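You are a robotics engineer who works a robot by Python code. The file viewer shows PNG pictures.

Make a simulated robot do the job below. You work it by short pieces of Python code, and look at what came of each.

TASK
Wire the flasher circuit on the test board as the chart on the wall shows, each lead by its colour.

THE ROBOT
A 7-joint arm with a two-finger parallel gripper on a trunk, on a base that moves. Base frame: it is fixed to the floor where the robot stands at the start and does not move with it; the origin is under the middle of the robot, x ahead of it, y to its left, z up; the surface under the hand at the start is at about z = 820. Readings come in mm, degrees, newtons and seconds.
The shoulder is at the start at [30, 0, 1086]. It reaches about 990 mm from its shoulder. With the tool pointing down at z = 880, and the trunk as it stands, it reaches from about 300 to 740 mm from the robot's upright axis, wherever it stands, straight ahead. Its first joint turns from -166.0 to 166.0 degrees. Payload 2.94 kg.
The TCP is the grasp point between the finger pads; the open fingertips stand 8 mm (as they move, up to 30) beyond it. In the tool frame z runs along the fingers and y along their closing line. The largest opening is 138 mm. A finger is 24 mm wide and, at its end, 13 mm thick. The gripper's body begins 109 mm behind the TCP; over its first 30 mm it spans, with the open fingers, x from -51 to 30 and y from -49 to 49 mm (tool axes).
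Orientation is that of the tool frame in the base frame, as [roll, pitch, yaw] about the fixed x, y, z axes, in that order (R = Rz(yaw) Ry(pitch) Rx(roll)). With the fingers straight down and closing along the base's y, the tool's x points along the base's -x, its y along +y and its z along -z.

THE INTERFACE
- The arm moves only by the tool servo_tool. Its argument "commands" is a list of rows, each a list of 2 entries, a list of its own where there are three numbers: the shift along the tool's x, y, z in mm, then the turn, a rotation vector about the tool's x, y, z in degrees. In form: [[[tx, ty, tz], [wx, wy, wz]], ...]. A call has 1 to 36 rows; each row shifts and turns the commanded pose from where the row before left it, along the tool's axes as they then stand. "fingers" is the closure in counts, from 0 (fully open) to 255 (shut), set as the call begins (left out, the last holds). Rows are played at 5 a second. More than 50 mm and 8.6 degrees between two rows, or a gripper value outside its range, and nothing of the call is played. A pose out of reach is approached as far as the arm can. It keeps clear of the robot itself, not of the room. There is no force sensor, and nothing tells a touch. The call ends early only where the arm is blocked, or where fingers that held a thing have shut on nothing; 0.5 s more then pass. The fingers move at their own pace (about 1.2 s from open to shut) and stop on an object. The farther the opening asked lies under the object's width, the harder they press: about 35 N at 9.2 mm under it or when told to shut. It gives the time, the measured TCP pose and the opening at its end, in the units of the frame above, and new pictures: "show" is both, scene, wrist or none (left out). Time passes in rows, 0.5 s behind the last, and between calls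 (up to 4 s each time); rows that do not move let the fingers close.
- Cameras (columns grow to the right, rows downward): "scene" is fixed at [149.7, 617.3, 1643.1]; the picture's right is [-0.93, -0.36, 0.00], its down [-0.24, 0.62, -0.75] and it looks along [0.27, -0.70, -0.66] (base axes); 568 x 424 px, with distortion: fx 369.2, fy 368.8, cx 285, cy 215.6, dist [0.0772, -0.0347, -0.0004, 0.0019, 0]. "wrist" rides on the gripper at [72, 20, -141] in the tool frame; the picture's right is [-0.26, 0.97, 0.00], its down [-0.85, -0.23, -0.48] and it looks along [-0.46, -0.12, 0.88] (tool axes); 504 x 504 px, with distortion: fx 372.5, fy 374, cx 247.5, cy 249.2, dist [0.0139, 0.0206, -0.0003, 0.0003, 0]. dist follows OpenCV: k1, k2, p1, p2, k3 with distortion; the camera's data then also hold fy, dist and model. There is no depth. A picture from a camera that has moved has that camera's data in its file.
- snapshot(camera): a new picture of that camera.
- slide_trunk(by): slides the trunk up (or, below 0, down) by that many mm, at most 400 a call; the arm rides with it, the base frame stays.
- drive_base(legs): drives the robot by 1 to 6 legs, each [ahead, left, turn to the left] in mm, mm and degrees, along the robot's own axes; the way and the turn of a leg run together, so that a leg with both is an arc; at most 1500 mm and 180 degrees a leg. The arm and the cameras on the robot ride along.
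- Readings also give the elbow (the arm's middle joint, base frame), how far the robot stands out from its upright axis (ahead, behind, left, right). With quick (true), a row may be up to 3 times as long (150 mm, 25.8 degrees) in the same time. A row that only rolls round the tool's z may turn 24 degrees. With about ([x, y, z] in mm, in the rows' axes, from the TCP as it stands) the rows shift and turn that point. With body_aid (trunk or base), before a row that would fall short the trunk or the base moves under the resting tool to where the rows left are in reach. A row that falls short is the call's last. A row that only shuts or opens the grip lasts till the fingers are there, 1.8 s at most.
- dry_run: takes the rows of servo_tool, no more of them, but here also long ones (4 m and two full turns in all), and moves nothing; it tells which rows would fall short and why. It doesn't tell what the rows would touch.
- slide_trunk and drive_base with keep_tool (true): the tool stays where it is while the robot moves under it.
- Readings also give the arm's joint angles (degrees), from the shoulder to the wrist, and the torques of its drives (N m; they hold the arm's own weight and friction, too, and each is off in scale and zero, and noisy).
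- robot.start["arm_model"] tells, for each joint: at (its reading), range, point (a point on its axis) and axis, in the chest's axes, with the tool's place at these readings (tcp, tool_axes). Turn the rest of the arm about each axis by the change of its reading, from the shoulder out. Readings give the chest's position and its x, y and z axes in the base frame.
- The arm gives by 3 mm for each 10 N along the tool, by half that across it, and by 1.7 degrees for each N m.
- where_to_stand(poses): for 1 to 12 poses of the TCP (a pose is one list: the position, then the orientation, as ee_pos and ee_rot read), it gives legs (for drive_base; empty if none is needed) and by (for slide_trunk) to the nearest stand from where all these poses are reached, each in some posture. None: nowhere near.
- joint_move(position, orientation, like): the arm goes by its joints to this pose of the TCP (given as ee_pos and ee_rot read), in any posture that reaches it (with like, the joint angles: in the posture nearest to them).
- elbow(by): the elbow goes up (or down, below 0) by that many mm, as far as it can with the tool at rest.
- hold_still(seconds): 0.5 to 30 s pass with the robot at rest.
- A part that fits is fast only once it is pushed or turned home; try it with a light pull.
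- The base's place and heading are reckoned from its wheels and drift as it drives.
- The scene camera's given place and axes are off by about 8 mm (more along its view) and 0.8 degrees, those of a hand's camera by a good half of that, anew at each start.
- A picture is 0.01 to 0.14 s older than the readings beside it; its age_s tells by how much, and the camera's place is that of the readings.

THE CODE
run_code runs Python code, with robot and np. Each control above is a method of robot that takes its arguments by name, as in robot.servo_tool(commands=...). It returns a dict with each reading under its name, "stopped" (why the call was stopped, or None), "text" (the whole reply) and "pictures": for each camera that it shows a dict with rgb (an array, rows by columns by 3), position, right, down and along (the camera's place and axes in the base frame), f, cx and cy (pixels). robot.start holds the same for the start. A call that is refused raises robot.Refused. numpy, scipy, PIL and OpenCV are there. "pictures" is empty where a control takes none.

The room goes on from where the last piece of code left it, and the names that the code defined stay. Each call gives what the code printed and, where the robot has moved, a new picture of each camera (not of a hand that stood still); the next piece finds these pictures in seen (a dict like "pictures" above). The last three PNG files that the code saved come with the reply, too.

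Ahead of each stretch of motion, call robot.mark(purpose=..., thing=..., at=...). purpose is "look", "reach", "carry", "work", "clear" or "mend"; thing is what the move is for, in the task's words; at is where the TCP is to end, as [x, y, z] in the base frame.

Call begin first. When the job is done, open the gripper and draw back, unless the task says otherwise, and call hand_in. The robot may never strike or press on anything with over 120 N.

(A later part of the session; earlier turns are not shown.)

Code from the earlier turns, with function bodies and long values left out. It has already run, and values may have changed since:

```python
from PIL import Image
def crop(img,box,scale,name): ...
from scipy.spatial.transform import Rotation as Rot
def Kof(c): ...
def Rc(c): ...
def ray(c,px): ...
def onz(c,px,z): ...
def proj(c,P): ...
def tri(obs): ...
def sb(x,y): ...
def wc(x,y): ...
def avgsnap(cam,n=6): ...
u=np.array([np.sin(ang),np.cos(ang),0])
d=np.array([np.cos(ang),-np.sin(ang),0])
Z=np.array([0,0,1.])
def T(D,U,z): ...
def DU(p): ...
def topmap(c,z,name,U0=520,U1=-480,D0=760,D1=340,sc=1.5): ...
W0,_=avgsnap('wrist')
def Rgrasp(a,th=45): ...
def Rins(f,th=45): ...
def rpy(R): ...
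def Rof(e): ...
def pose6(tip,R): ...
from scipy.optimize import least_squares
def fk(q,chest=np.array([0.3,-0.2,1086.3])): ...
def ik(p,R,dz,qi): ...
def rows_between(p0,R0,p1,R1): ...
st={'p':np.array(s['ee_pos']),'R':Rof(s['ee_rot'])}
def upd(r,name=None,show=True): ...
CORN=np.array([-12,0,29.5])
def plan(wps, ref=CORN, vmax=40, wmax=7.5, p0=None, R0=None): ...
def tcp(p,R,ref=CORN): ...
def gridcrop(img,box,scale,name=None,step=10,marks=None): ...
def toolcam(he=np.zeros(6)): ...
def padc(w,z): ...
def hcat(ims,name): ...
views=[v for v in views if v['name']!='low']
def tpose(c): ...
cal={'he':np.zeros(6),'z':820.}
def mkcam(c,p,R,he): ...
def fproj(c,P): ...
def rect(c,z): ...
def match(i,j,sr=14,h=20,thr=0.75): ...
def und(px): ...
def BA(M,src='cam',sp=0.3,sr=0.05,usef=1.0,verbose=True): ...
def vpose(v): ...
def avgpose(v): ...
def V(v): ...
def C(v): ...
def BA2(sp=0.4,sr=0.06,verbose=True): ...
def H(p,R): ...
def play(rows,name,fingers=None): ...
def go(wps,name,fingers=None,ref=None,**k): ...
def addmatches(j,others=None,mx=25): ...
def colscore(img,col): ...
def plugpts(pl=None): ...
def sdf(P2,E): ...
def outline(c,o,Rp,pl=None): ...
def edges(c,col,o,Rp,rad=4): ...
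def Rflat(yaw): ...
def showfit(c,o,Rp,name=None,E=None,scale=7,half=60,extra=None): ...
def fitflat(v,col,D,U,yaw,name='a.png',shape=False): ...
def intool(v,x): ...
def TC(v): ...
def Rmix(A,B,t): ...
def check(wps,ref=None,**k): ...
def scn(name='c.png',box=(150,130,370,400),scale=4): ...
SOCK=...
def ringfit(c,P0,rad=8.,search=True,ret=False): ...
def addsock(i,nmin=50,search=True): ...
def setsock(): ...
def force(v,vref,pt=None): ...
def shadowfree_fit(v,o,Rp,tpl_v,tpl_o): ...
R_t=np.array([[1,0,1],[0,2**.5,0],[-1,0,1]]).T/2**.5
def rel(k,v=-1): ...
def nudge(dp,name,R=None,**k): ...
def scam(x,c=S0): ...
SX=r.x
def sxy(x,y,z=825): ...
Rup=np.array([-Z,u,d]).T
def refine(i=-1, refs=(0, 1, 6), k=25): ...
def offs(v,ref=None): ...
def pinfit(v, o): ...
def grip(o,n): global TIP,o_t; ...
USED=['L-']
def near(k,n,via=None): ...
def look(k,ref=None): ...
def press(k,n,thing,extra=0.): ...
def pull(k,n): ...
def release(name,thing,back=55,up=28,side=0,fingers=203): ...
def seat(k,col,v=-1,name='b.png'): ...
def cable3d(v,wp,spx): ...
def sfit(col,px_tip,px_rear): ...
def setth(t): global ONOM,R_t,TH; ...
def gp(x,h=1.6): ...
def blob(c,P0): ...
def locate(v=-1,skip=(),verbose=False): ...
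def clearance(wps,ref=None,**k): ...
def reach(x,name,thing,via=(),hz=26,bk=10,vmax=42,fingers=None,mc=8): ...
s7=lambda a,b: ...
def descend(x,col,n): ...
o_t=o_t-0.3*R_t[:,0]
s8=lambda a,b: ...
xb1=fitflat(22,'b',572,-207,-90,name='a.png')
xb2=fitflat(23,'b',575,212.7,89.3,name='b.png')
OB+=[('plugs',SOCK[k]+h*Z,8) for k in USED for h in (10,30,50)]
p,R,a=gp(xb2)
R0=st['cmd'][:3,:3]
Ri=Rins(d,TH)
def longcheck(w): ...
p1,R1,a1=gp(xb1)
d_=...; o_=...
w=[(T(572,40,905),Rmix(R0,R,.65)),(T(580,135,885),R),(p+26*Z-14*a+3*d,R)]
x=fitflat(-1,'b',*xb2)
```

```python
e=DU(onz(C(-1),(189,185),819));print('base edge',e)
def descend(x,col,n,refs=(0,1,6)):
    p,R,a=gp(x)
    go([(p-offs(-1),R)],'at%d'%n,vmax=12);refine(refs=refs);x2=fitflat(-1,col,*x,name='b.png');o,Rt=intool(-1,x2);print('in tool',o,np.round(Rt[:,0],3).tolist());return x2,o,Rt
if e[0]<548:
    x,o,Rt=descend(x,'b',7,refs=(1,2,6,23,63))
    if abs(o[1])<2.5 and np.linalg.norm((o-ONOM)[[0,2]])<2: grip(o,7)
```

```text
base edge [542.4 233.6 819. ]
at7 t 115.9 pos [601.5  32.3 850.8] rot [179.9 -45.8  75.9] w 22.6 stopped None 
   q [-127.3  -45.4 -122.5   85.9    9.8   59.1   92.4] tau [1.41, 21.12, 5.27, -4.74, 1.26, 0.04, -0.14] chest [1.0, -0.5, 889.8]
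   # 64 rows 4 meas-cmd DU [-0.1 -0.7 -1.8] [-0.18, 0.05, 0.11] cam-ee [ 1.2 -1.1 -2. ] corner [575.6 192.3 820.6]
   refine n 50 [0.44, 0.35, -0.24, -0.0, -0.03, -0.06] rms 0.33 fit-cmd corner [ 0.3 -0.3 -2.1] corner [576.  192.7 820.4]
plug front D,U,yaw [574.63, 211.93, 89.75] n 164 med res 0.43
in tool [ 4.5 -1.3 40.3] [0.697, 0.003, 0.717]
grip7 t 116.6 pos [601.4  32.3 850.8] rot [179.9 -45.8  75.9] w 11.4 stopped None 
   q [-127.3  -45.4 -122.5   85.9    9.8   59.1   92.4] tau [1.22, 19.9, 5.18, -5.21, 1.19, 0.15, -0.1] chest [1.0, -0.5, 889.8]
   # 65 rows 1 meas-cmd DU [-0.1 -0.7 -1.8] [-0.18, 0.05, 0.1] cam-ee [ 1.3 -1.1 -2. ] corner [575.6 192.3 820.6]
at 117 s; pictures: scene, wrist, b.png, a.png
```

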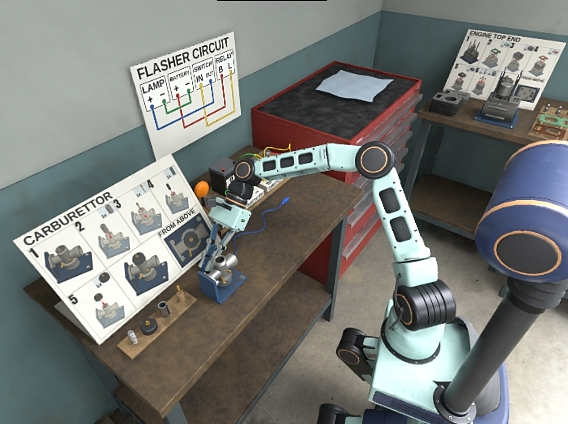

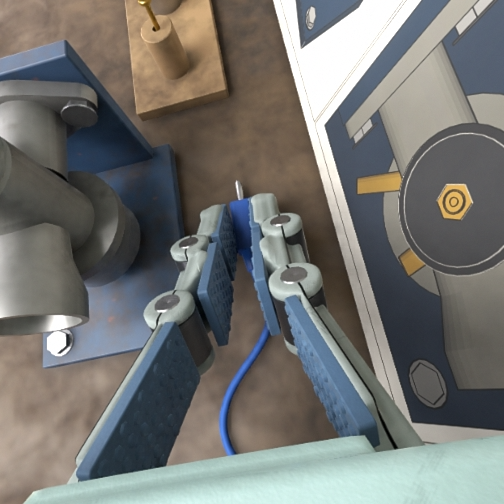

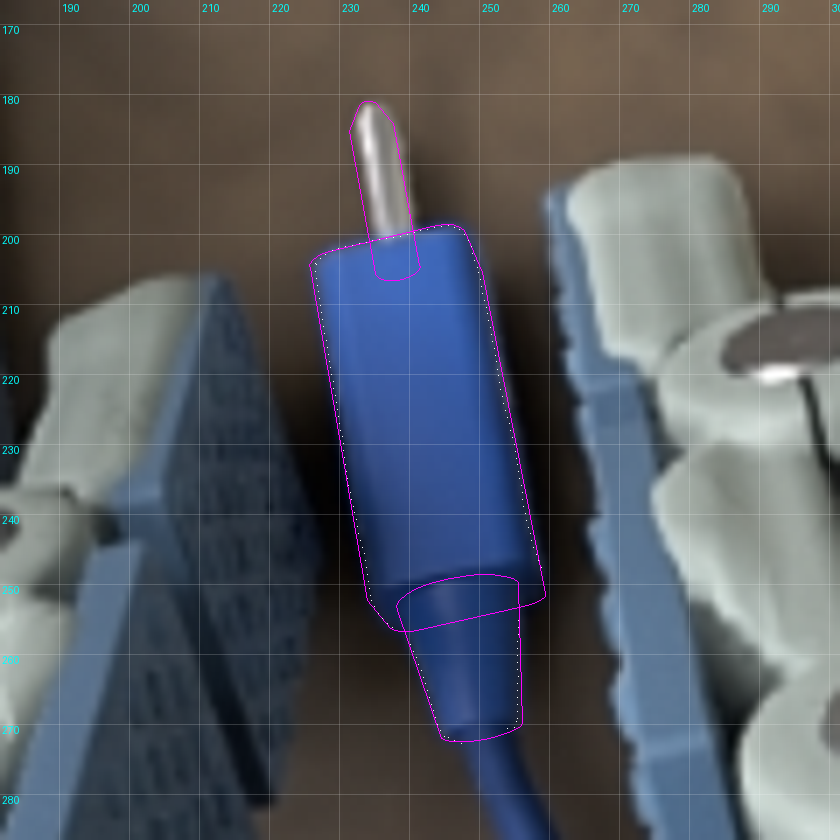

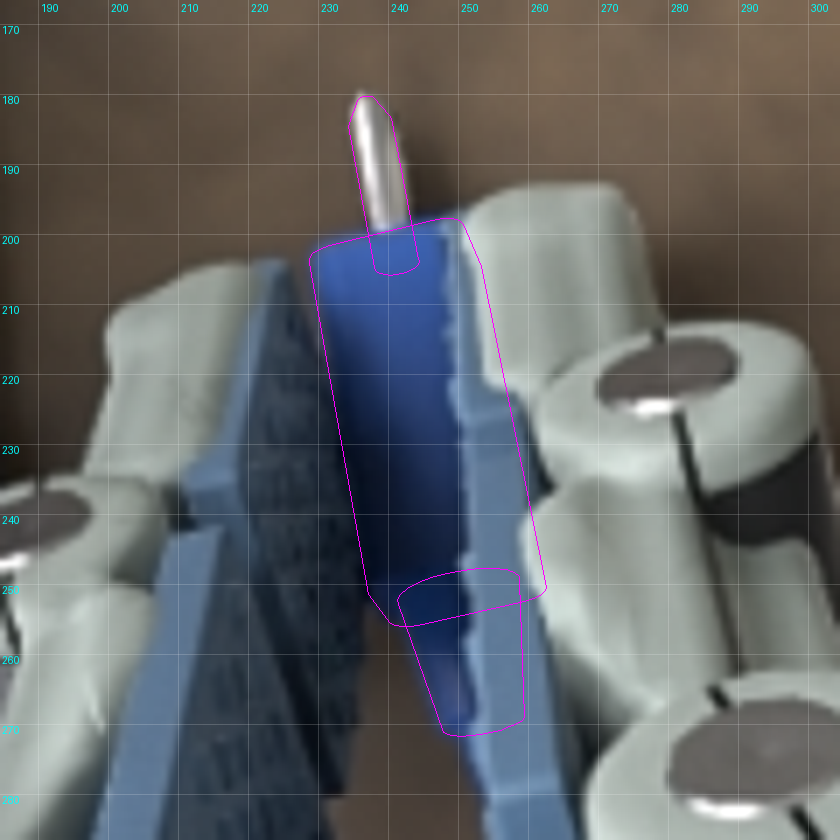

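```python
o_t=o_t+0.2*R_t[:,0];TIP=o_t+14*R_t[:,0]
Ri=Rins(d,TH)
robot.mark(purpose='carry',thing='blue lead to LAMP +',at=tcp(SOCK['L+']+2*Z,Ri,TIP))
R0=st['cmd'][:3,:3]
w=[(T(580,180,875),R0),(T(590,80,905),Rmix(R0,Ri,.45)),(T(635,27,890),Ri)]
if clearance(w,ref=TIP,vmax=28)>4 and check(w+[(SOCK['L+']-30*Z,Ri)],ref=TIP,vmax=28): go(w,'carry7',ref=TIP,vmax=28);locate(skip=USED)
Sn=scn()
```

```text
clearance {'tower': (26, 1), 'screw': (80, 1), 'screw2': (56, 1), 'inlet': (6, 1), 'plate': (56, 0), 'green': (43, 0), 'chest': (344, 4), 'stand': (24, 0), 'cbase': (11, 0), 'plugs': (39, 0)}
22 every row is in reach
carry7 t 121.1 pos [ 598.4 -124.4  934.2] rot [-179.8   44.1  166.4] w 11.4 stopped None 
   q [-104.7  -10.9 -109.5  110.9  -34.7   24.4   31.1] tau [0.64, 9.86, 1.81, -7.07, -0.35, -1.03, -0.06] chest [1.0, -0.5, 889.7]
   # 66 rows 20 meas-cmd DU [ 0.4  0.1 -2. ] [-0.1, -0.1, 0.42] cam-ee [-0.  -0.8  0.1] corner [639.8  27.1 921.4]
   locate {'L+': 0.15} [-0.42, -0.29, -0.52, -0.0, 0.01, -0.01] cost 0.8 fit-cmd tip [ 0.2 -0.2 -2.5]
at 121 s; pictures: scene, wrist, c.png
```

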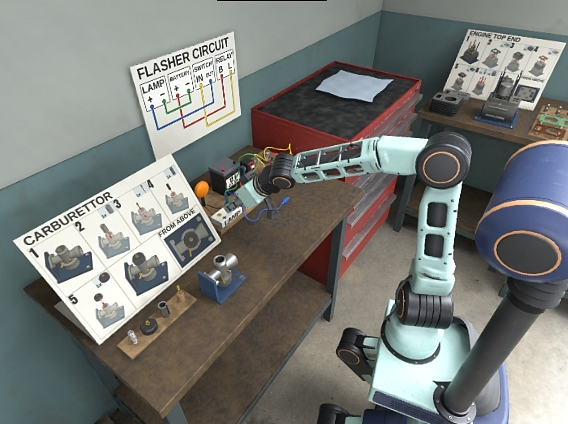

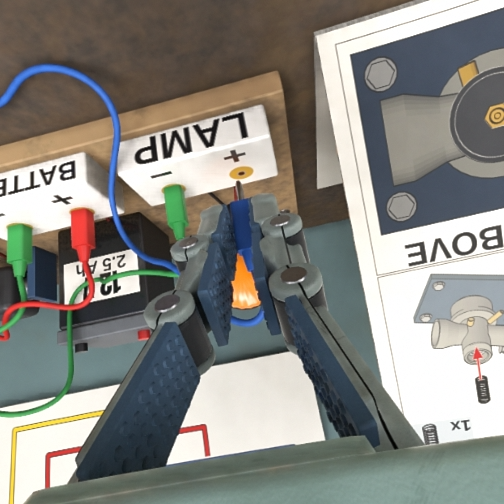

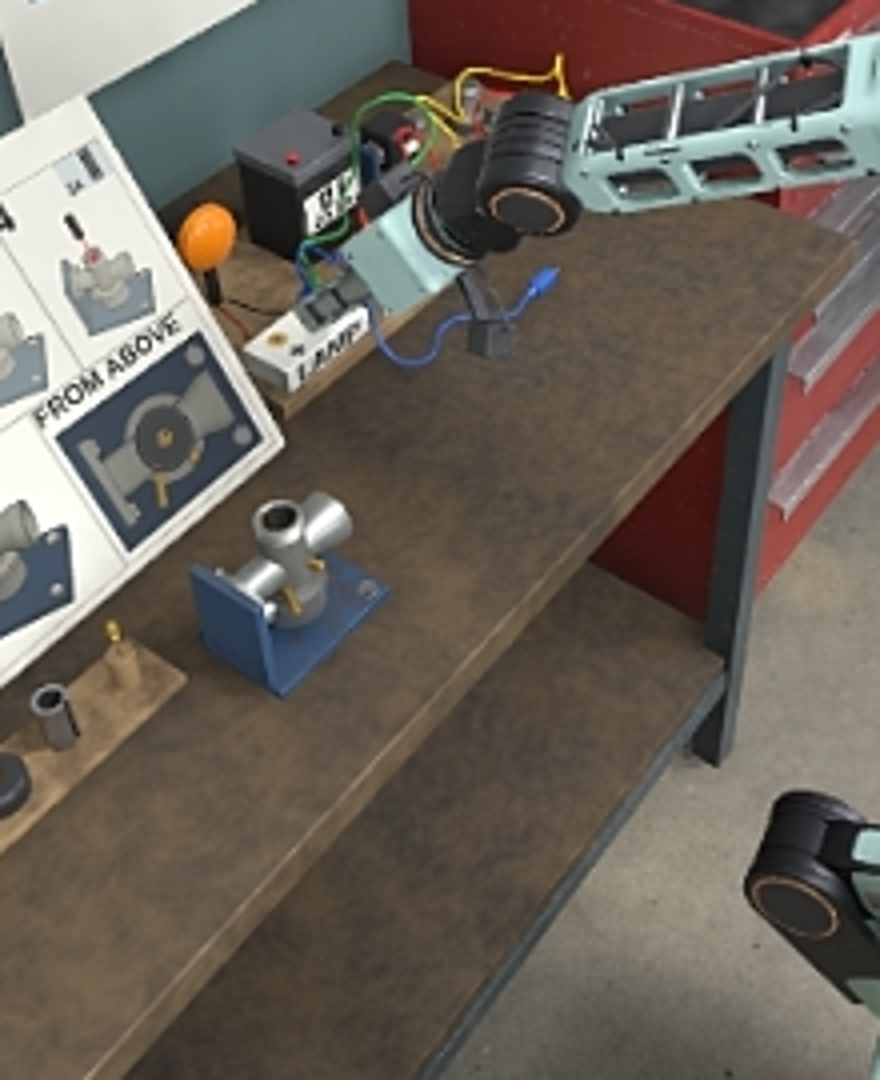

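```python
COL={'L-':'g','B-':'g','B+':'r','RB':'r','IN':'y','RL':'y','L+':'b','OUT':'b'}
def seatx(c,k):
    m=fproj(c,SOCK[k]+15*Z)[0]
    if m.min()<25 or m.max()>479: return None
    x=np.zeros(2);Rk=Rot.from_rotvec(Z*(-10 if k=='RL' else 0),degrees=True).as_matrix()@Rup
    un=lambda x:(SOCK[k]+x[0]*u+x[1]*Z,Rk)
    for rad in (5,3.5,3.5):
        E=edges(c,COL[k],*un(x),rad)
        if len(E)<85: return None
        def f(x):
            hs=outline(c,*un(x));return np.minimum(sdf(hs[0],E),sdf(hs[1],E))
        x=least_squares(f,x,loss='soft_l1',f_scale=.4).x
    return x
REF={}
for k in USED:
    xs=[seatx(C(i),k) for i in (18,22,26,38,39,43,48,49,53,57,58,62) if i>{'L-':0,'B-':21,'RL':32,'IN':42,'RB':52,'B+':61}[k]];xs=np.array([a for a in xs if a is not None])
    if len(xs): REF[k]=np.median(xs,0);print(k,np.round(xs,2).tolist())
def locate(v=-1,skip=(),verbose=False):
    v=V(v);v.pop('fit',None);p0,R0=avgpose(v);ob={};c0=C(v)
    for k,P0 in SOCK.items():
        if k in REF:
            x=seatx(c0,k)
            if x is not None: x=x-REF[k];ob[k]=(fproj(c0,P0+x[0]*u+x[1]*Z)[0],.5)
        if k in skip: continue
        r=ringfit(c0,P0,search=False)
        if r is not None and r[3]>=40 and r[4]<.15: ob[k]=(r[0],.15)
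        else:
            b=blob(c0,P0)
            if b is not None: ob[k]=(b,.4)
    def f(x):
        c=mkcam(W0,p0+x[:3],Rot.from_rotvec(x[3:],degrees=True).as_matrix()@R0,cal['he'])
        return np.concatenate([(fproj(c,SOCK[k])[0]-px)/sg for k,(px,sg) in ob.items()]+[(x[:3]-[-.7,0,-.4])/.55,x[3:]/.07])
    r=least_squares(f,np.zeros(6),loss='soft_l1',f_scale=2);x=r.x;v['fit']=(p0+x[:3],Rot.from_rotvec(x[3:],degrees=True).as_matrix()@R0)
    print('   locate',{k:o[1] for k,o in ob.items()},np.round(x,2).tolist(),'cost',round(r.cost,1),'fit-cmd tip',DU(offs(v,TIP)))
locate(skip=USED)
near('L+',7);Image.open('a.png').save('b.png')
if np.linalg.norm(rel('L+')[:2])<1.5: press('L+',7,'blue plug into LAMP +',extra=0.)
```

```text
L- [[0.41, 0.2], [0.41, 0.3], [0.33, 0.27], [0.24, 0.15], [0.44, 0.28]]
B- [[-0.09, 0.48], [0.2, 0.51], [0.06, 0.44], [0.01, 0.3], [0.13, 0.39], [-0.03, 0.47], [0.19, 0.29]]
RL [[-0.15, -0.18], [-0.3, -0.38], [-0.39, -0.28]]
IN [[-0.13, -0.15], [-0.24, -0.33], [-0.09, 0.06], [-0.16, -0.09], [0.1, -0.24], [0.45, -0.35], [-0.02, -0.18]]
RB [[0.29, -0.05]]
B+ [[-0.24, -0.06]]
   locate {'L+': 0.15, 'L-': 0.5, 'B+': 0.5} [-0.93, -0.1, -0.24, -0.01, 0.0, -0.01] cost 1.6 fit-cmd tip [-0.4 -0.1 -2.2]
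near7 t 122.5 pos [ 640.5 -136.9  908.9] rot [-179.7   44.3  166.1] w 11.4 stopped None 
   q [-120.7  -19.7 -122.8  105.5  -49.5   25.3   41.9] tau [1.91, 14.69, 3.05, -6.56, -0.24, -0.67, -0.11] chest [1.0, -0.5, 889.7]
   # 67 rows 5 meas-cmd DU [ 0.3 -1.1 -1.3] [-0.18, -0.2, 0.16] cam-ee [-0.7 -2.5 -1.1] corner [683.6  24.3 895.6]
   locate {'L+': 0.4, 'L-': 0.5, 'B+': 0.5} [-0.77, 1.48, -0.78, 0.02, 0.0, -0.01] cost 4.2 fit-cmd tip [-0.6  0.1 -1.9]
   rel [ 0.3 -0.2 -2.8] 
in7a t 123.3 pos [ 640.8 -137.3  901.4] rot [-179.7   44.4  166.1] w 11.4 stopped None 
   q [-121.9  -19.9 -124.3  106.1  -51.2   24.4   43.8] tau [0.26, 13.54, 2.8, -5.67, -0.25, -0.61, -0.02] chest [0.7, -0.5, 889.8]
   # 68 rows 3 meas-cmd DU [-0.7  0.2  0.4] [-0.3, -0.26, 0.14] cam-ee [-1.7  0.7 -0.3] corner [683.2  25.4 888.5]
   locate {'L-': 0.5, 'B+': 0.5} [-0.91, 0.26, -0.58, 0.01, 0.0, -0.02] cost 1.1 fit-cmd tip [-1.3  0.1 -0.1]
   rel [ 0.5 -0.   4.1] ('F', array([-1.6, -0.5,  2.7]))
in7b t 124.5 pos [ 639.8 -137.3  890.9] rot [-179.5   45.6  166.4] w 11.4 stopped None 
   q [-123.6  -20.1 -126.6  108.2  -57.6   21.3   50.1] tau [-0.51, 2.55, 0.75, 0.76, 0.86, 1.4, -0.09] chest [-1.7, 0.5, 889.5]
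   # 69 rows 5 meas-cmd DU [-1.5 -0.3 12.2] [-0.66, -1.55, 0.27] cam-ee [-1.6  0.2 -0.7] corner [682.6  25.  878.5]
   locate {'L-': 0.5, 'B+': 0.5} [-0.22, 0.97, -0.21, 0.01, -0.0, 0.0] cost 2.8 fit-cmd tip [-0.7  0.5 12.7]
   rel [-0.2 -0.4 13.8] ('F', array([-5.3, -0.9, 21.3]))
pull7 t 125.3 pos [ 641.8 -137.5  893. ] rot [-179.8   43.9  166.3] w 11.4 stopped None 
   q [-121.3  -21.2 -123.3  106.6  -54.    24.4   45.9] tau [2.41, 16.52, 2.66, -7.83, -0.7, -0.81, -0.09] chest [0.3, -0.3, 889.7]
   # 70 rows 3 meas-cmd DU [ 0.4 -0.2 -3.7] [-0.02, 0.1, 0.41] cam-ee [-1.8 -0.1 -2.2] corner [684.1  25.2 879. ]
   locate {'L-': 0.5, 'B+': 0.5} [-0.85, 0.59, -0.63, 0.01, 0.0, -0.01] cost 2.3 fit-cmd tip [-0.7  0.3 -4.3]
   rel [-0.2 -0.2 13.7] ('F', array([-0.3,  1.4, -2.8]))
HOLDS
at 125 s; pictures: scene, wrist, b.png, a.png
```

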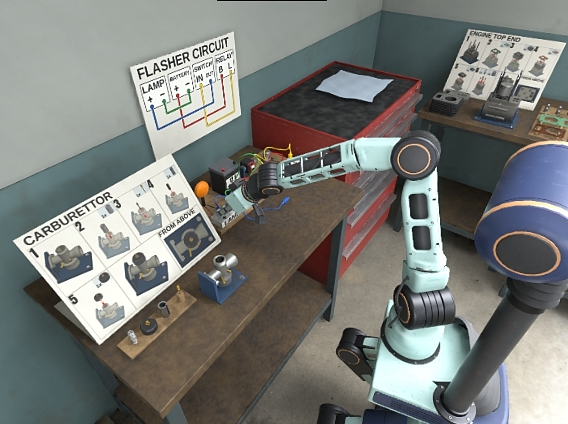

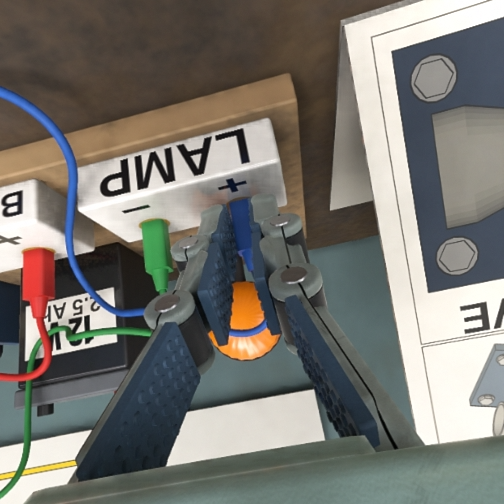

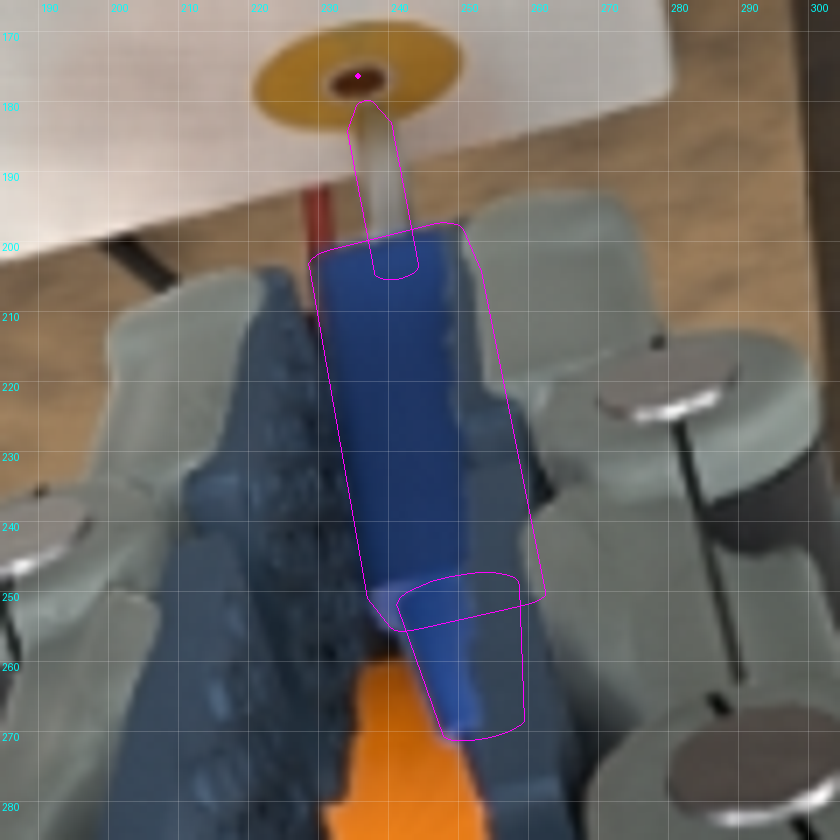

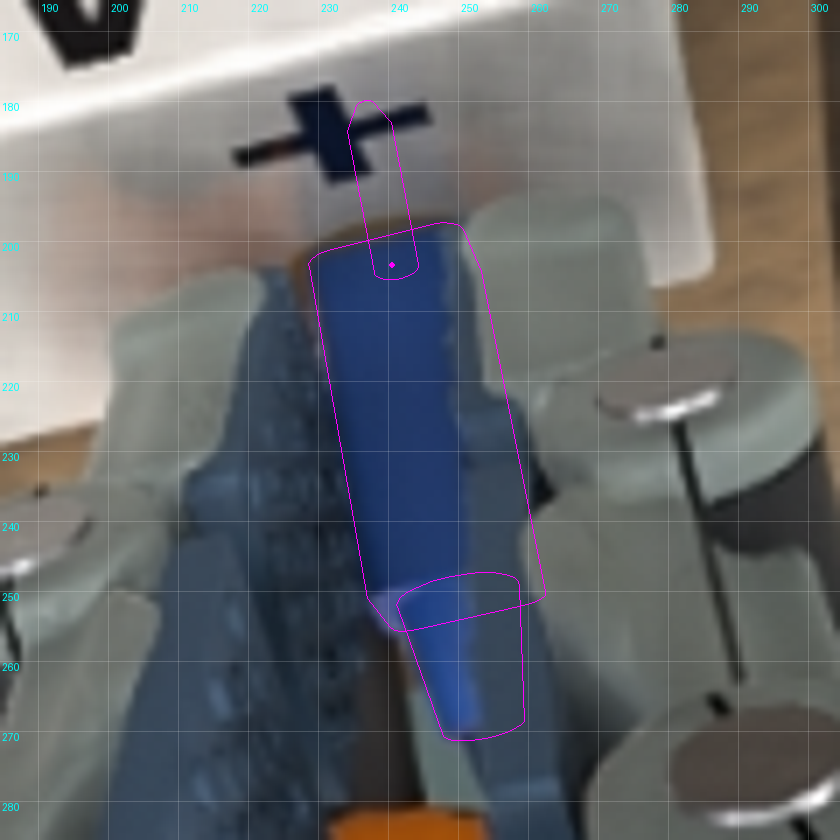

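```python
USED.append('L+')
release('clr7','blue plug in LAMP +',back=75,up=28);seat('L+','b')
Sn=scn(box=(200,125,320,235),scale=8)
```

```text
clr7 t 127.6 pos [ 569.5 -118.8  922.5] rot [-179.7   44.2  166.2] w 28.5 stopped None 
   q [-84.4  -6.4 -92.  117.5 -27.6  19.9  26. ] tau [0.69, 3.38, 1.7, -6.86, -0.23, -0.95, -0.03] chest [0.7, -0.9, 890.6]
   # 71 rows 7 meas-cmd DU [ 1.5 -0.5 -1.7] [-0.17, -0.11, 0.24] cam-ee [-0.6 -1.7 -1.2] corner [610.3  24.7 909.1]
   locate {'B+': 0.5, 'B-': 0.5} [-0.61, 0.13, -0.56, 0.01, 0.0, 0.01] cost 0.2 fit-cmd tip [ 1.  -0.5 -2.2]
seat L+ side,height,turn [-0.21, 0.72, -3.52] 119
at 128 s; pictures: scene, wrist, b.png, c.png
```

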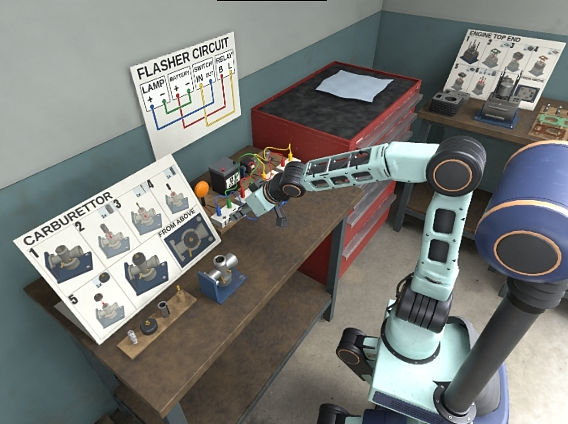

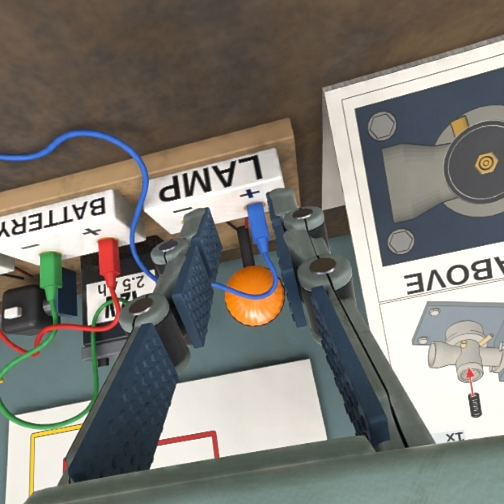

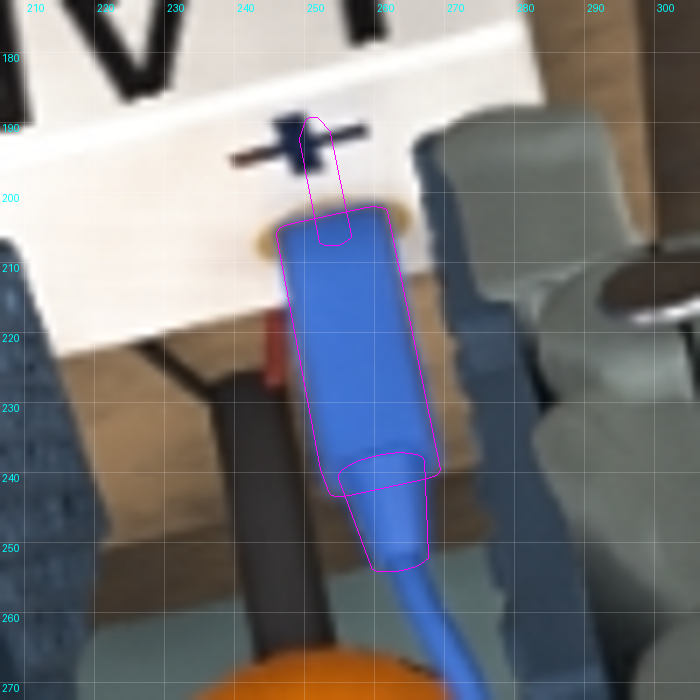

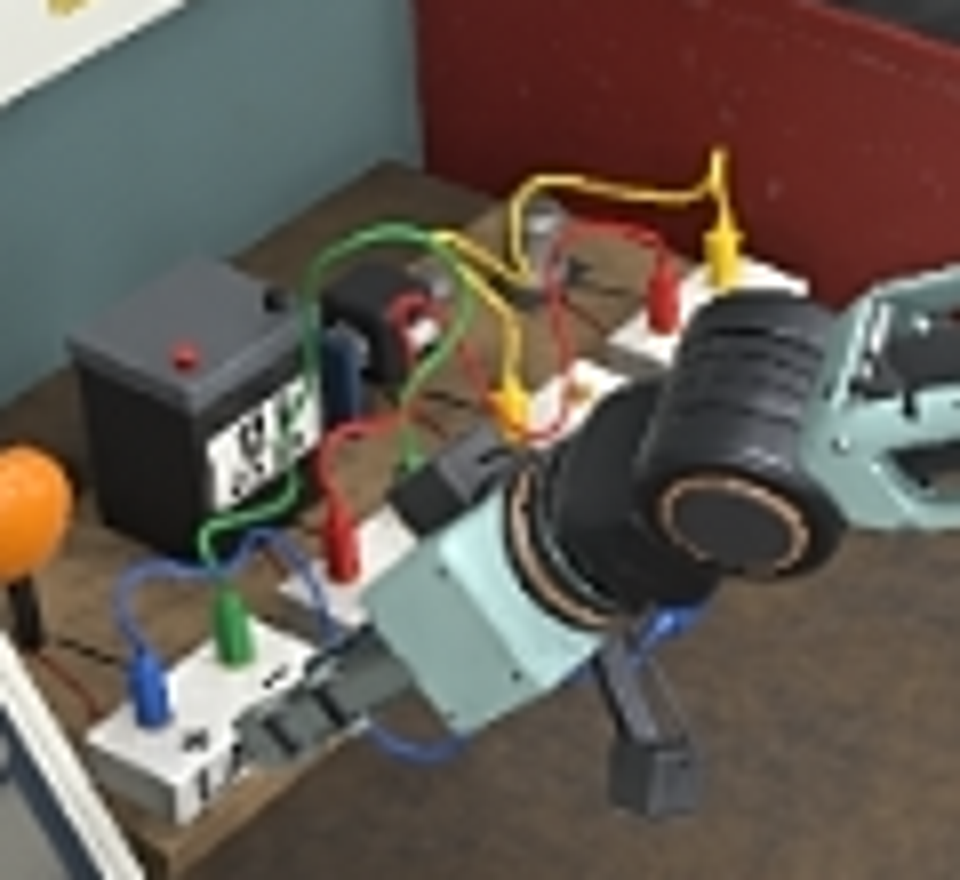

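```python
setth(42);x=np.array(xb1)
reach(x,'pre8','blue lead, second plug',via=[(T(560,-70,905),.5)],bk=6,hz=24)
refine();x=fitflat(-1,'b',*x);Sn=scn()
```

```text
clearance {'tower': (138, 1), 'screw': (185, 2), 'screw2': (152, 1), 'inlet': (107, 1), 'plate': (198, 1), 'green': (35, 3), 'chest': (262, 0), 'stand': (71, 0), 'cbase': (130, 0), 'plugs': (28, 3)}
18 every row is in reach
pre8 t 131.5 pos [ 512.6 -305.2  871.6] rot [-179.8  -42.  -104.7] w 28.5 stopped None 
   q [-129.2  -43.2 -120.1   84.   -74.8   95.3  -59.7] tau [1.29, 22.5, 4.27, -4.56, -1.13, 0.77, -0.03] chest [0.7, -0.8, 890.6]
   # 72 rows 17 meas-cmd DU [ 0.4 -0.7 -2.7] [-0.04, -0.21, -0.02] cam-ee [-0.4  0.4 -0.1] corner [ 571.9 -179.8  841.6]
   refine n 108 [0.92, 0.41, 0.22, -0.01, 0.01, -0.0] rms 0.18 fit-cmd corner [ 1.3 -0.  -2.5] corner [ 572.7 -179.2  841.8]
plug front D,U,yaw [570.92, -205.25, -90.25] n 153 med res 0.08
at 131 s; pictures: scene, wrist, a.png, c.png
```

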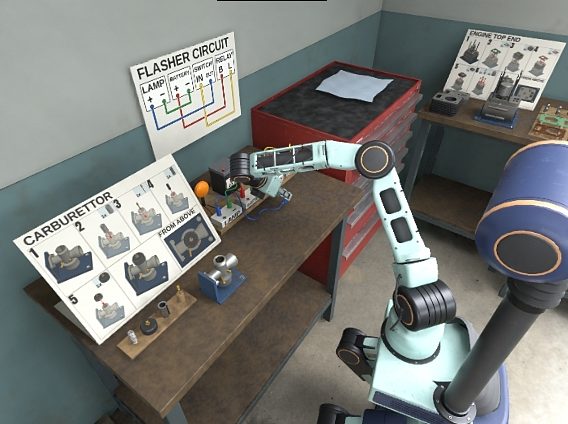

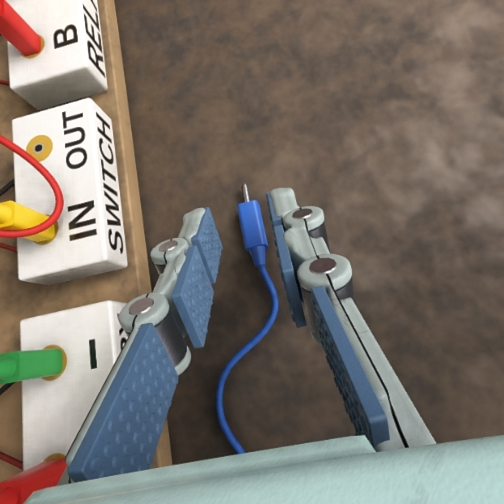

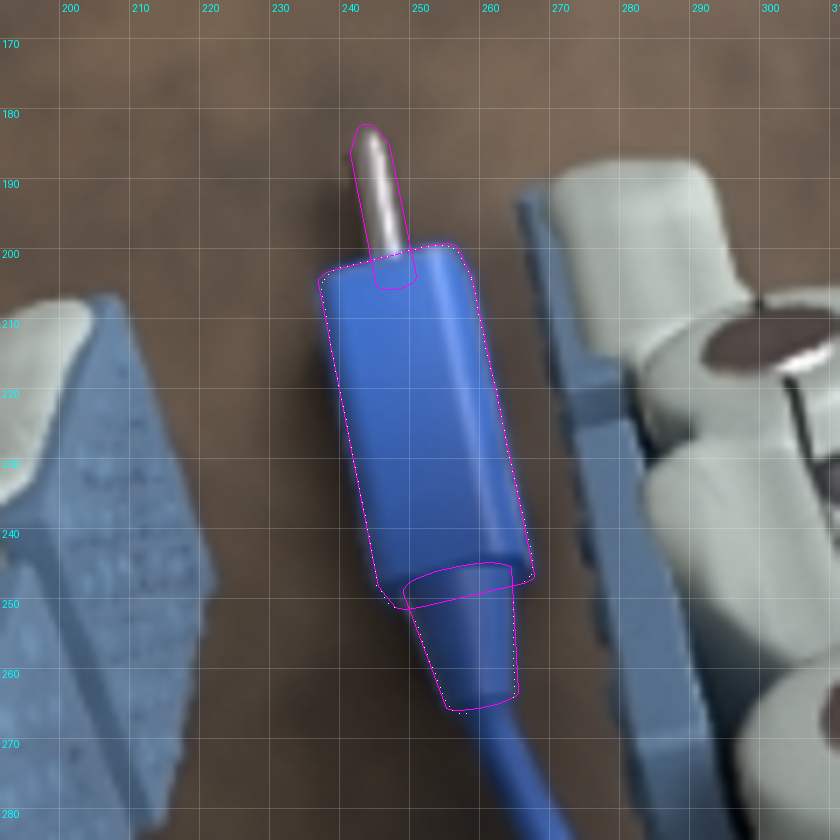

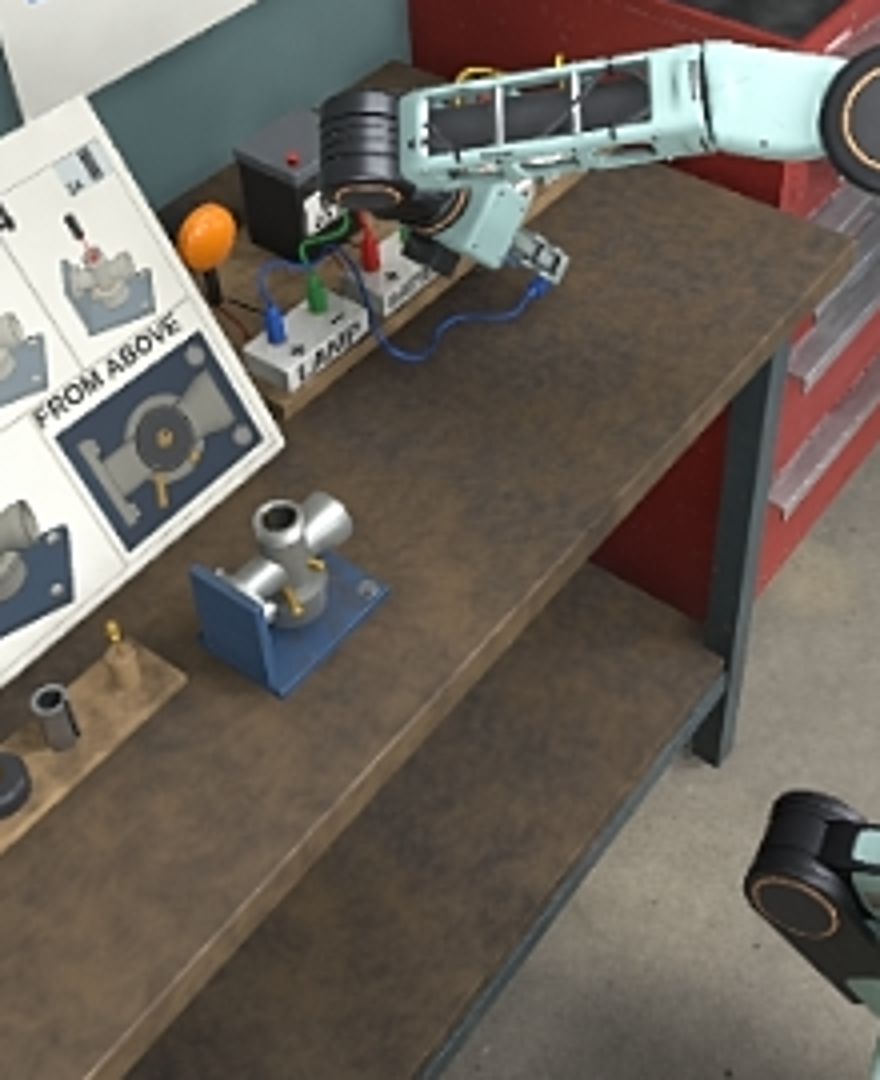

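```python
cable3d(-1,[(1,140),(20,152),(40,170),(55,190),(58,208),(48,226),(25,231)],[s8(*a) for a in [(600,227),(570,235),(556,260),(556,310),(568,365),(566,405),(545,432),(520,430),(495,410),(472,360)]])
x,o,Rt=descend(x,'b',8)
if abs(o[1])<2.5 and np.linalg.norm((o-ONOM)[[0,2]])<2: grip(o,8)
```

```text
(1, 140) [([674.0, -243.0, 887.0], np.float64(0.1)), ([841.0, -399.0, 698.0], np.float64(0.2))]
(20, 152) [([670.0, -239.0, 880.0], np.float64(0.1)), ([779.0, -341.0, 747.0], np.float64(0.0))]
(40, 170) [([664.0, -231.0, 875.0], np.float64(0.1)), ([703.0, -265.0, 823.0], np.float64(0.0))]
(55, 190) [([646.0, -208.0, 892.0], np.float64(0.8))]
(58, 208) [([634.0, -192.0, 906.0], np.float64(0.0))]
(48, 226) [([618.0, -172.0, 935.0], np.float64(0.1)), ([661.0, -199.0, 877.0], np.float64(0.0))]
(25, 231) [([611.0, -164.0, 952.0], np.float64(0.2)), ([673.0, -200.0, 876.0], np.float64(0.1))]
at8 t 132.3 pos [ 509.7 -310.5  850.5] rot [-179.6  -41.9 -104.8] w 28.5 stopped None 
   q [-128.3  -44.4 -120.5   86.4  -75.9   93.4  -57.5] tau [1.73, 22.35, 4.5, -4.64, -1.12, 0.83, -0.06] chest [0.7, -0.8, 890.6]
   # 73 rows 3 meas-cmd DU [ 1.  -0.6 -2.1] [-0.02, -0.35, -0.02] cam-ee [0.6 0.7 0.3] corner [ 570.9 -185.3  820.7]
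   refine n 88 [-0.11, 0.51, -0.5, -0.02, 0.02, -0.01] rms 0.2 fit-cmd corner [ 0.9 -0.1 -2.6] corner [ 570.7 -184.9  820.2]
plug front D,U,yaw [571.08, -205.26, -90.11] n 172 med res 0.12
in tool [ 6.2 -0.5 39.8] [0.744, -0.003, 0.669]
grip8 t 133.1 pos [ 509.6 -310.6  850.5] rot [-179.6  -41.9 -104.8] w 11.5 stopped None 
   q [-128.3  -44.4 -120.5   86.4  -75.9   93.4  -57.5] tau [0.94, 21.89, 4.27, -5.09, -1.07, 0.9, -0.06] chest [0.7, -0.8, 890.6]
   # 74 rows 1 meas-cmd DU [ 0.9 -0.7 -2.1] [-0.01, -0.35, -0.02] cam-ee [0.6 0.8 0.3] corner [ 570.9 -185.4  820.7]
at 133 s; pictures: scene, wrist, b.png, a.png
```

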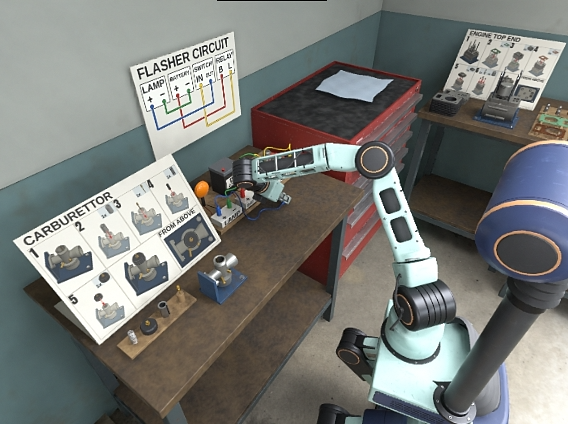

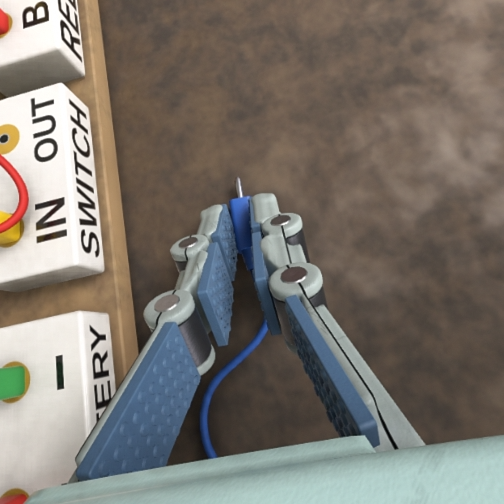

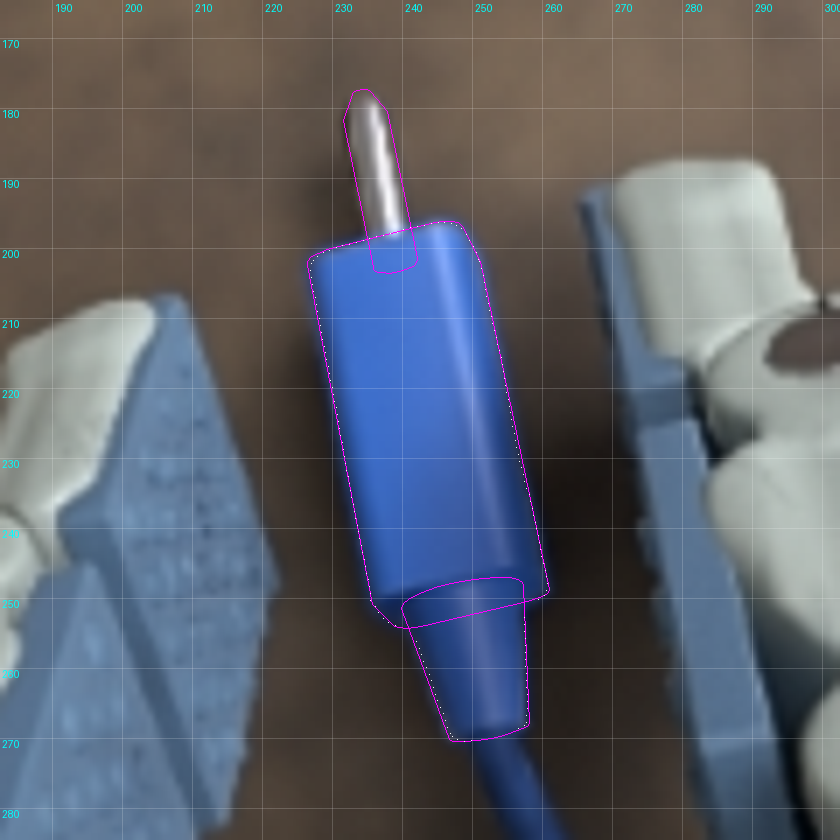

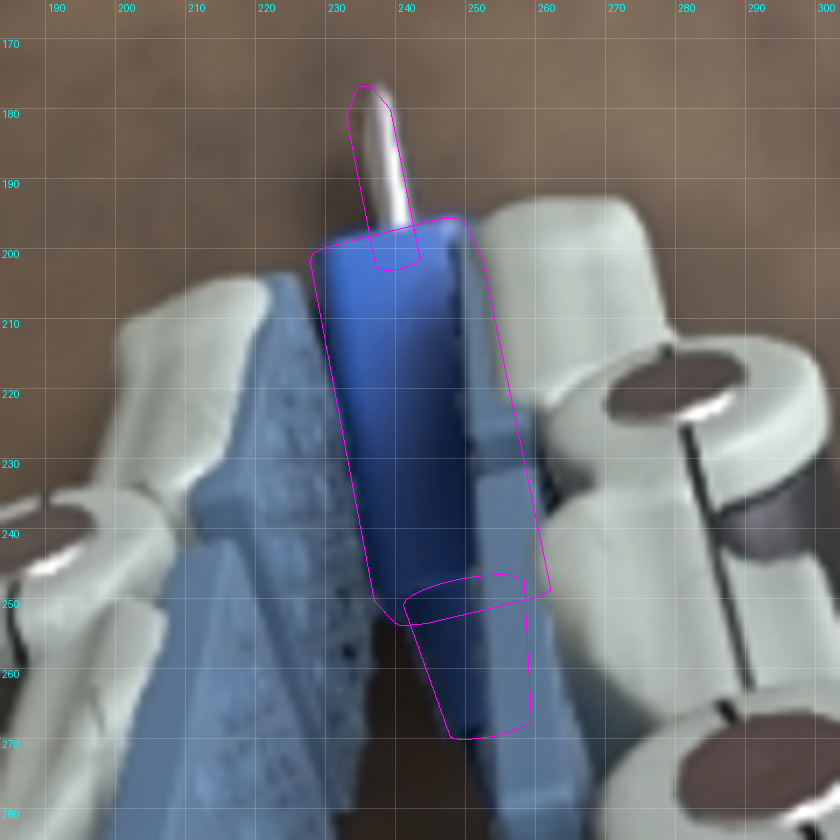

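```python
Ri=Rins(d,TH)
robot.mark(purpose='carry',thing='blue lead to SWITCH OUT',at=tcp(SOCK['OUT']+2*Z,Ri,TIP))
R0=st['cmd'][:3,:3]
w=[(T(572,-225,855),Rmix(R0,Ri,.12)),(T(595,-258,885),Rmix(R0,Ri,.75)),(T(642,-270,874),Ri)]
if clearance(w,ref=TIP,vmax=28)>8 and check(w+[(SOCK['OUT']-30*Z,Ri)],ref=TIP,vmax=28): go(w,'carry8',ref=TIP,vmax=28);look('OUT')
Sn=scn(box=(200,115,350,235),scale=7)
```

```text
clearance {'tower': (190, 3), 'screw': (232, 3), 'screw2': (199, 3), 'inlet': (160, 3), 'plate': (254, 3), 'green': (37, 3), 'chest': (121, 3), 'stand': (94, 3), 'cbase': (196, 3), 'plugs': (29, 3)}
19 every row is in reach
carry8 t 137.0 pos [ 530.7 -415.   918.1] rot [179.8  48.  165.7] w 11.5 stopped None 
   q [ -77.2  -42.1 -101.2   97.3  -39.    29.1   -4.3] tau [1.37, 16.43, 6.17, -5.6, 0.12, -1.17, -0.11] chest [0.7, -0.9, 890.5]
   # 75 rows 17 meas-cmd DU [ 0.2 -0.9 -1.5] [0.14, -0.0, 0.11] cam-ee [-0.1 -0.2 -0.9] corner [ 646.7 -271.1  906.8]
   locate {'B-': 0.5, 'IN': 0.5, 'OUT': 0.15, 'RB': 0.5, 'RL': 0.5} [-0.85, -0.65, -0.36, -0.0, 0.0, -0.01] cost 1.5 fit-cmd tip [-0.5 -1.6 -1.9]
   rel [ 34.4  16.4 -13.3]
at 137 s; pictures: scene, wrist, a.png, c.png
```

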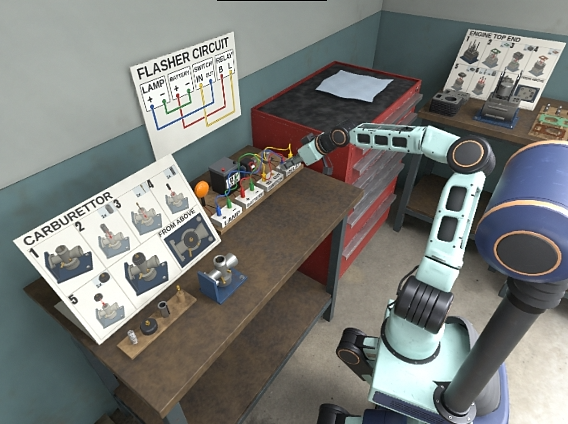

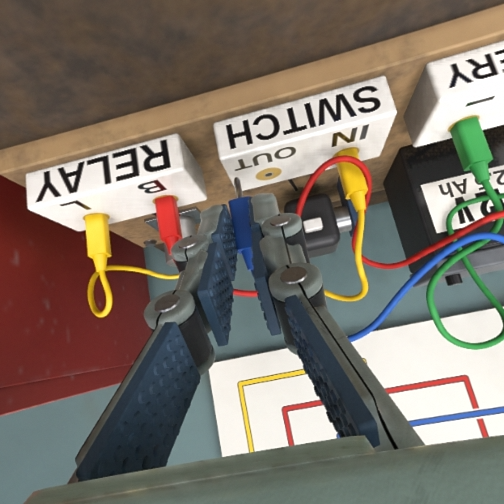

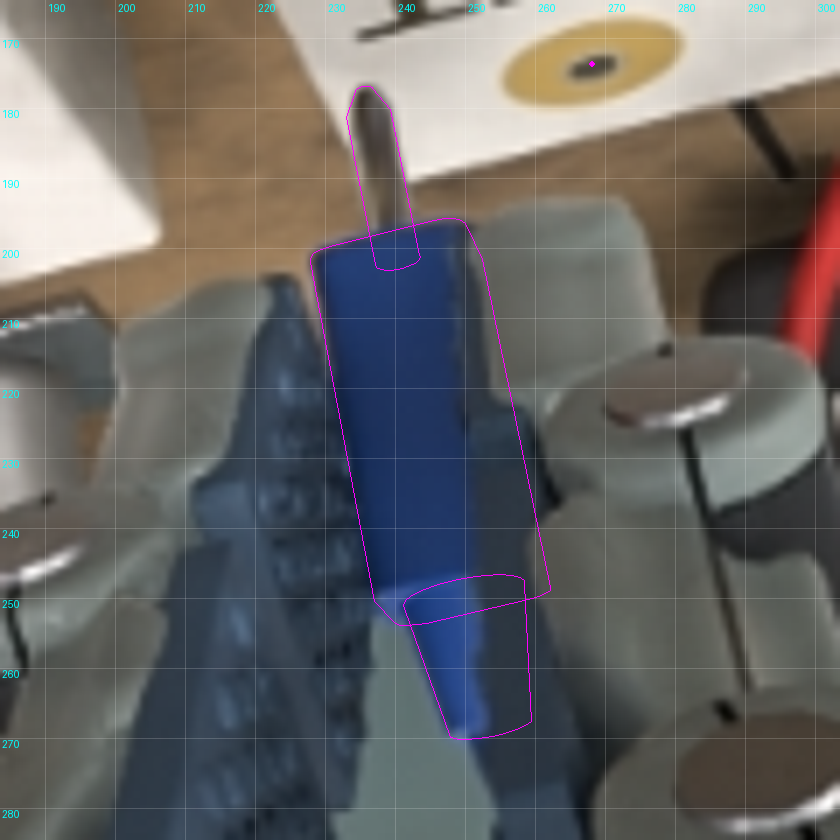

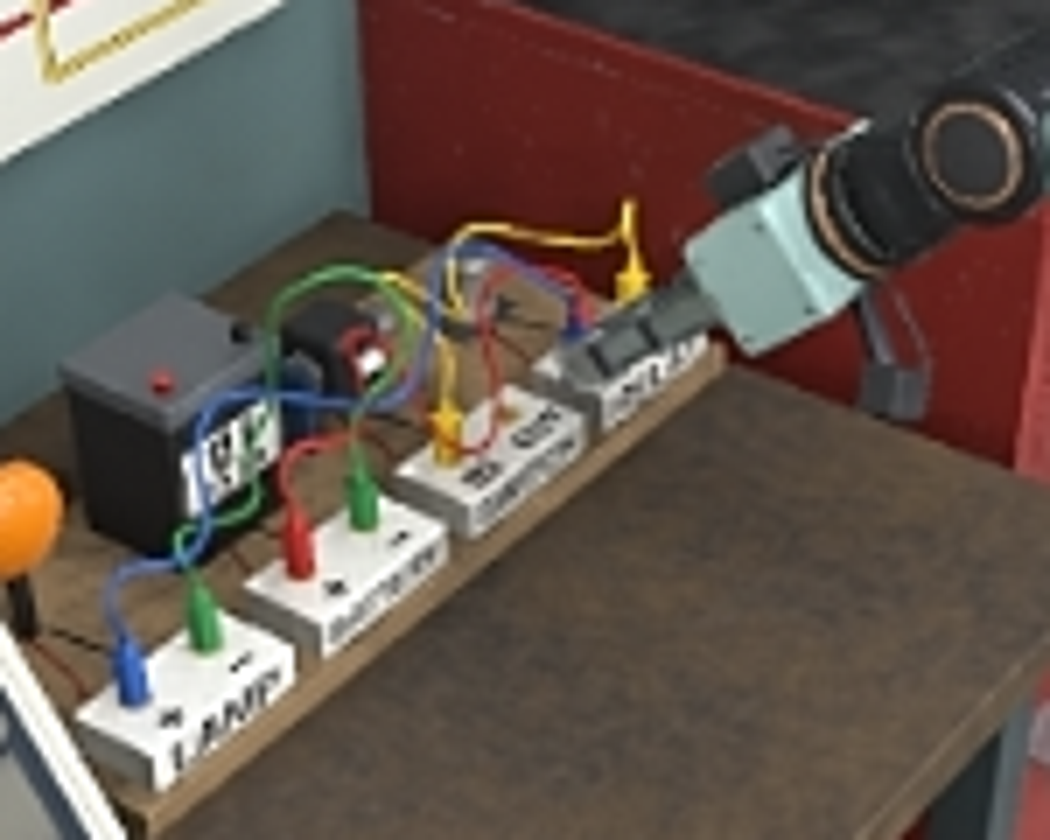

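```python
tgt=SOCK['OUT']+3*Z-offs(-1,TIP)
go([(tgt+T(-8,-15,2),Ri),(tgt,Ri)],'near8',ref=TIP,vmax=14);look('OUT')
Sn=scn(box=(200,115,350,235),scale=7);gridcrop(views[-1]['cam']['rgb'],(150,110,400,360),4,'b.png',step=50)
```

```text
near8 t 138.6 pos [ 568.2 -408.2  908.7] rot [179.9  47.9 165.9] w 11.5 stopped None 
   q [ -85.5  -42.1 -106.8   94.1  -41.    27.8   -0.6] tau [1.19, 18.12, 5.93, -5.71, 0.17, -1.32, -0.01] chest [0.7, -0.8, 890.5]
   # 76 rows 5 meas-cmd DU [ 0.2 -0.9 -0.7] [0.14, 0.08, 0.13] cam-ee [-0.2  1.1 -1.1] corner [ 681.1 -254.6  897.3]
   locate {'B-': 0.5, 'IN': 0.5, 'OUT': 0.15, 'RB': 0.5, 'RL': 0.5} [-0.92, -0.14, -0.68, -0.03, 0.01, 0.01] cost 1.2 fit-cmd tip [-0.7 -1.1 -1.5]
   rel [ 0.2 -0.5 -3.4]
at 139 s; pictures: scene, wrist, a.png, c.png, b.png
```

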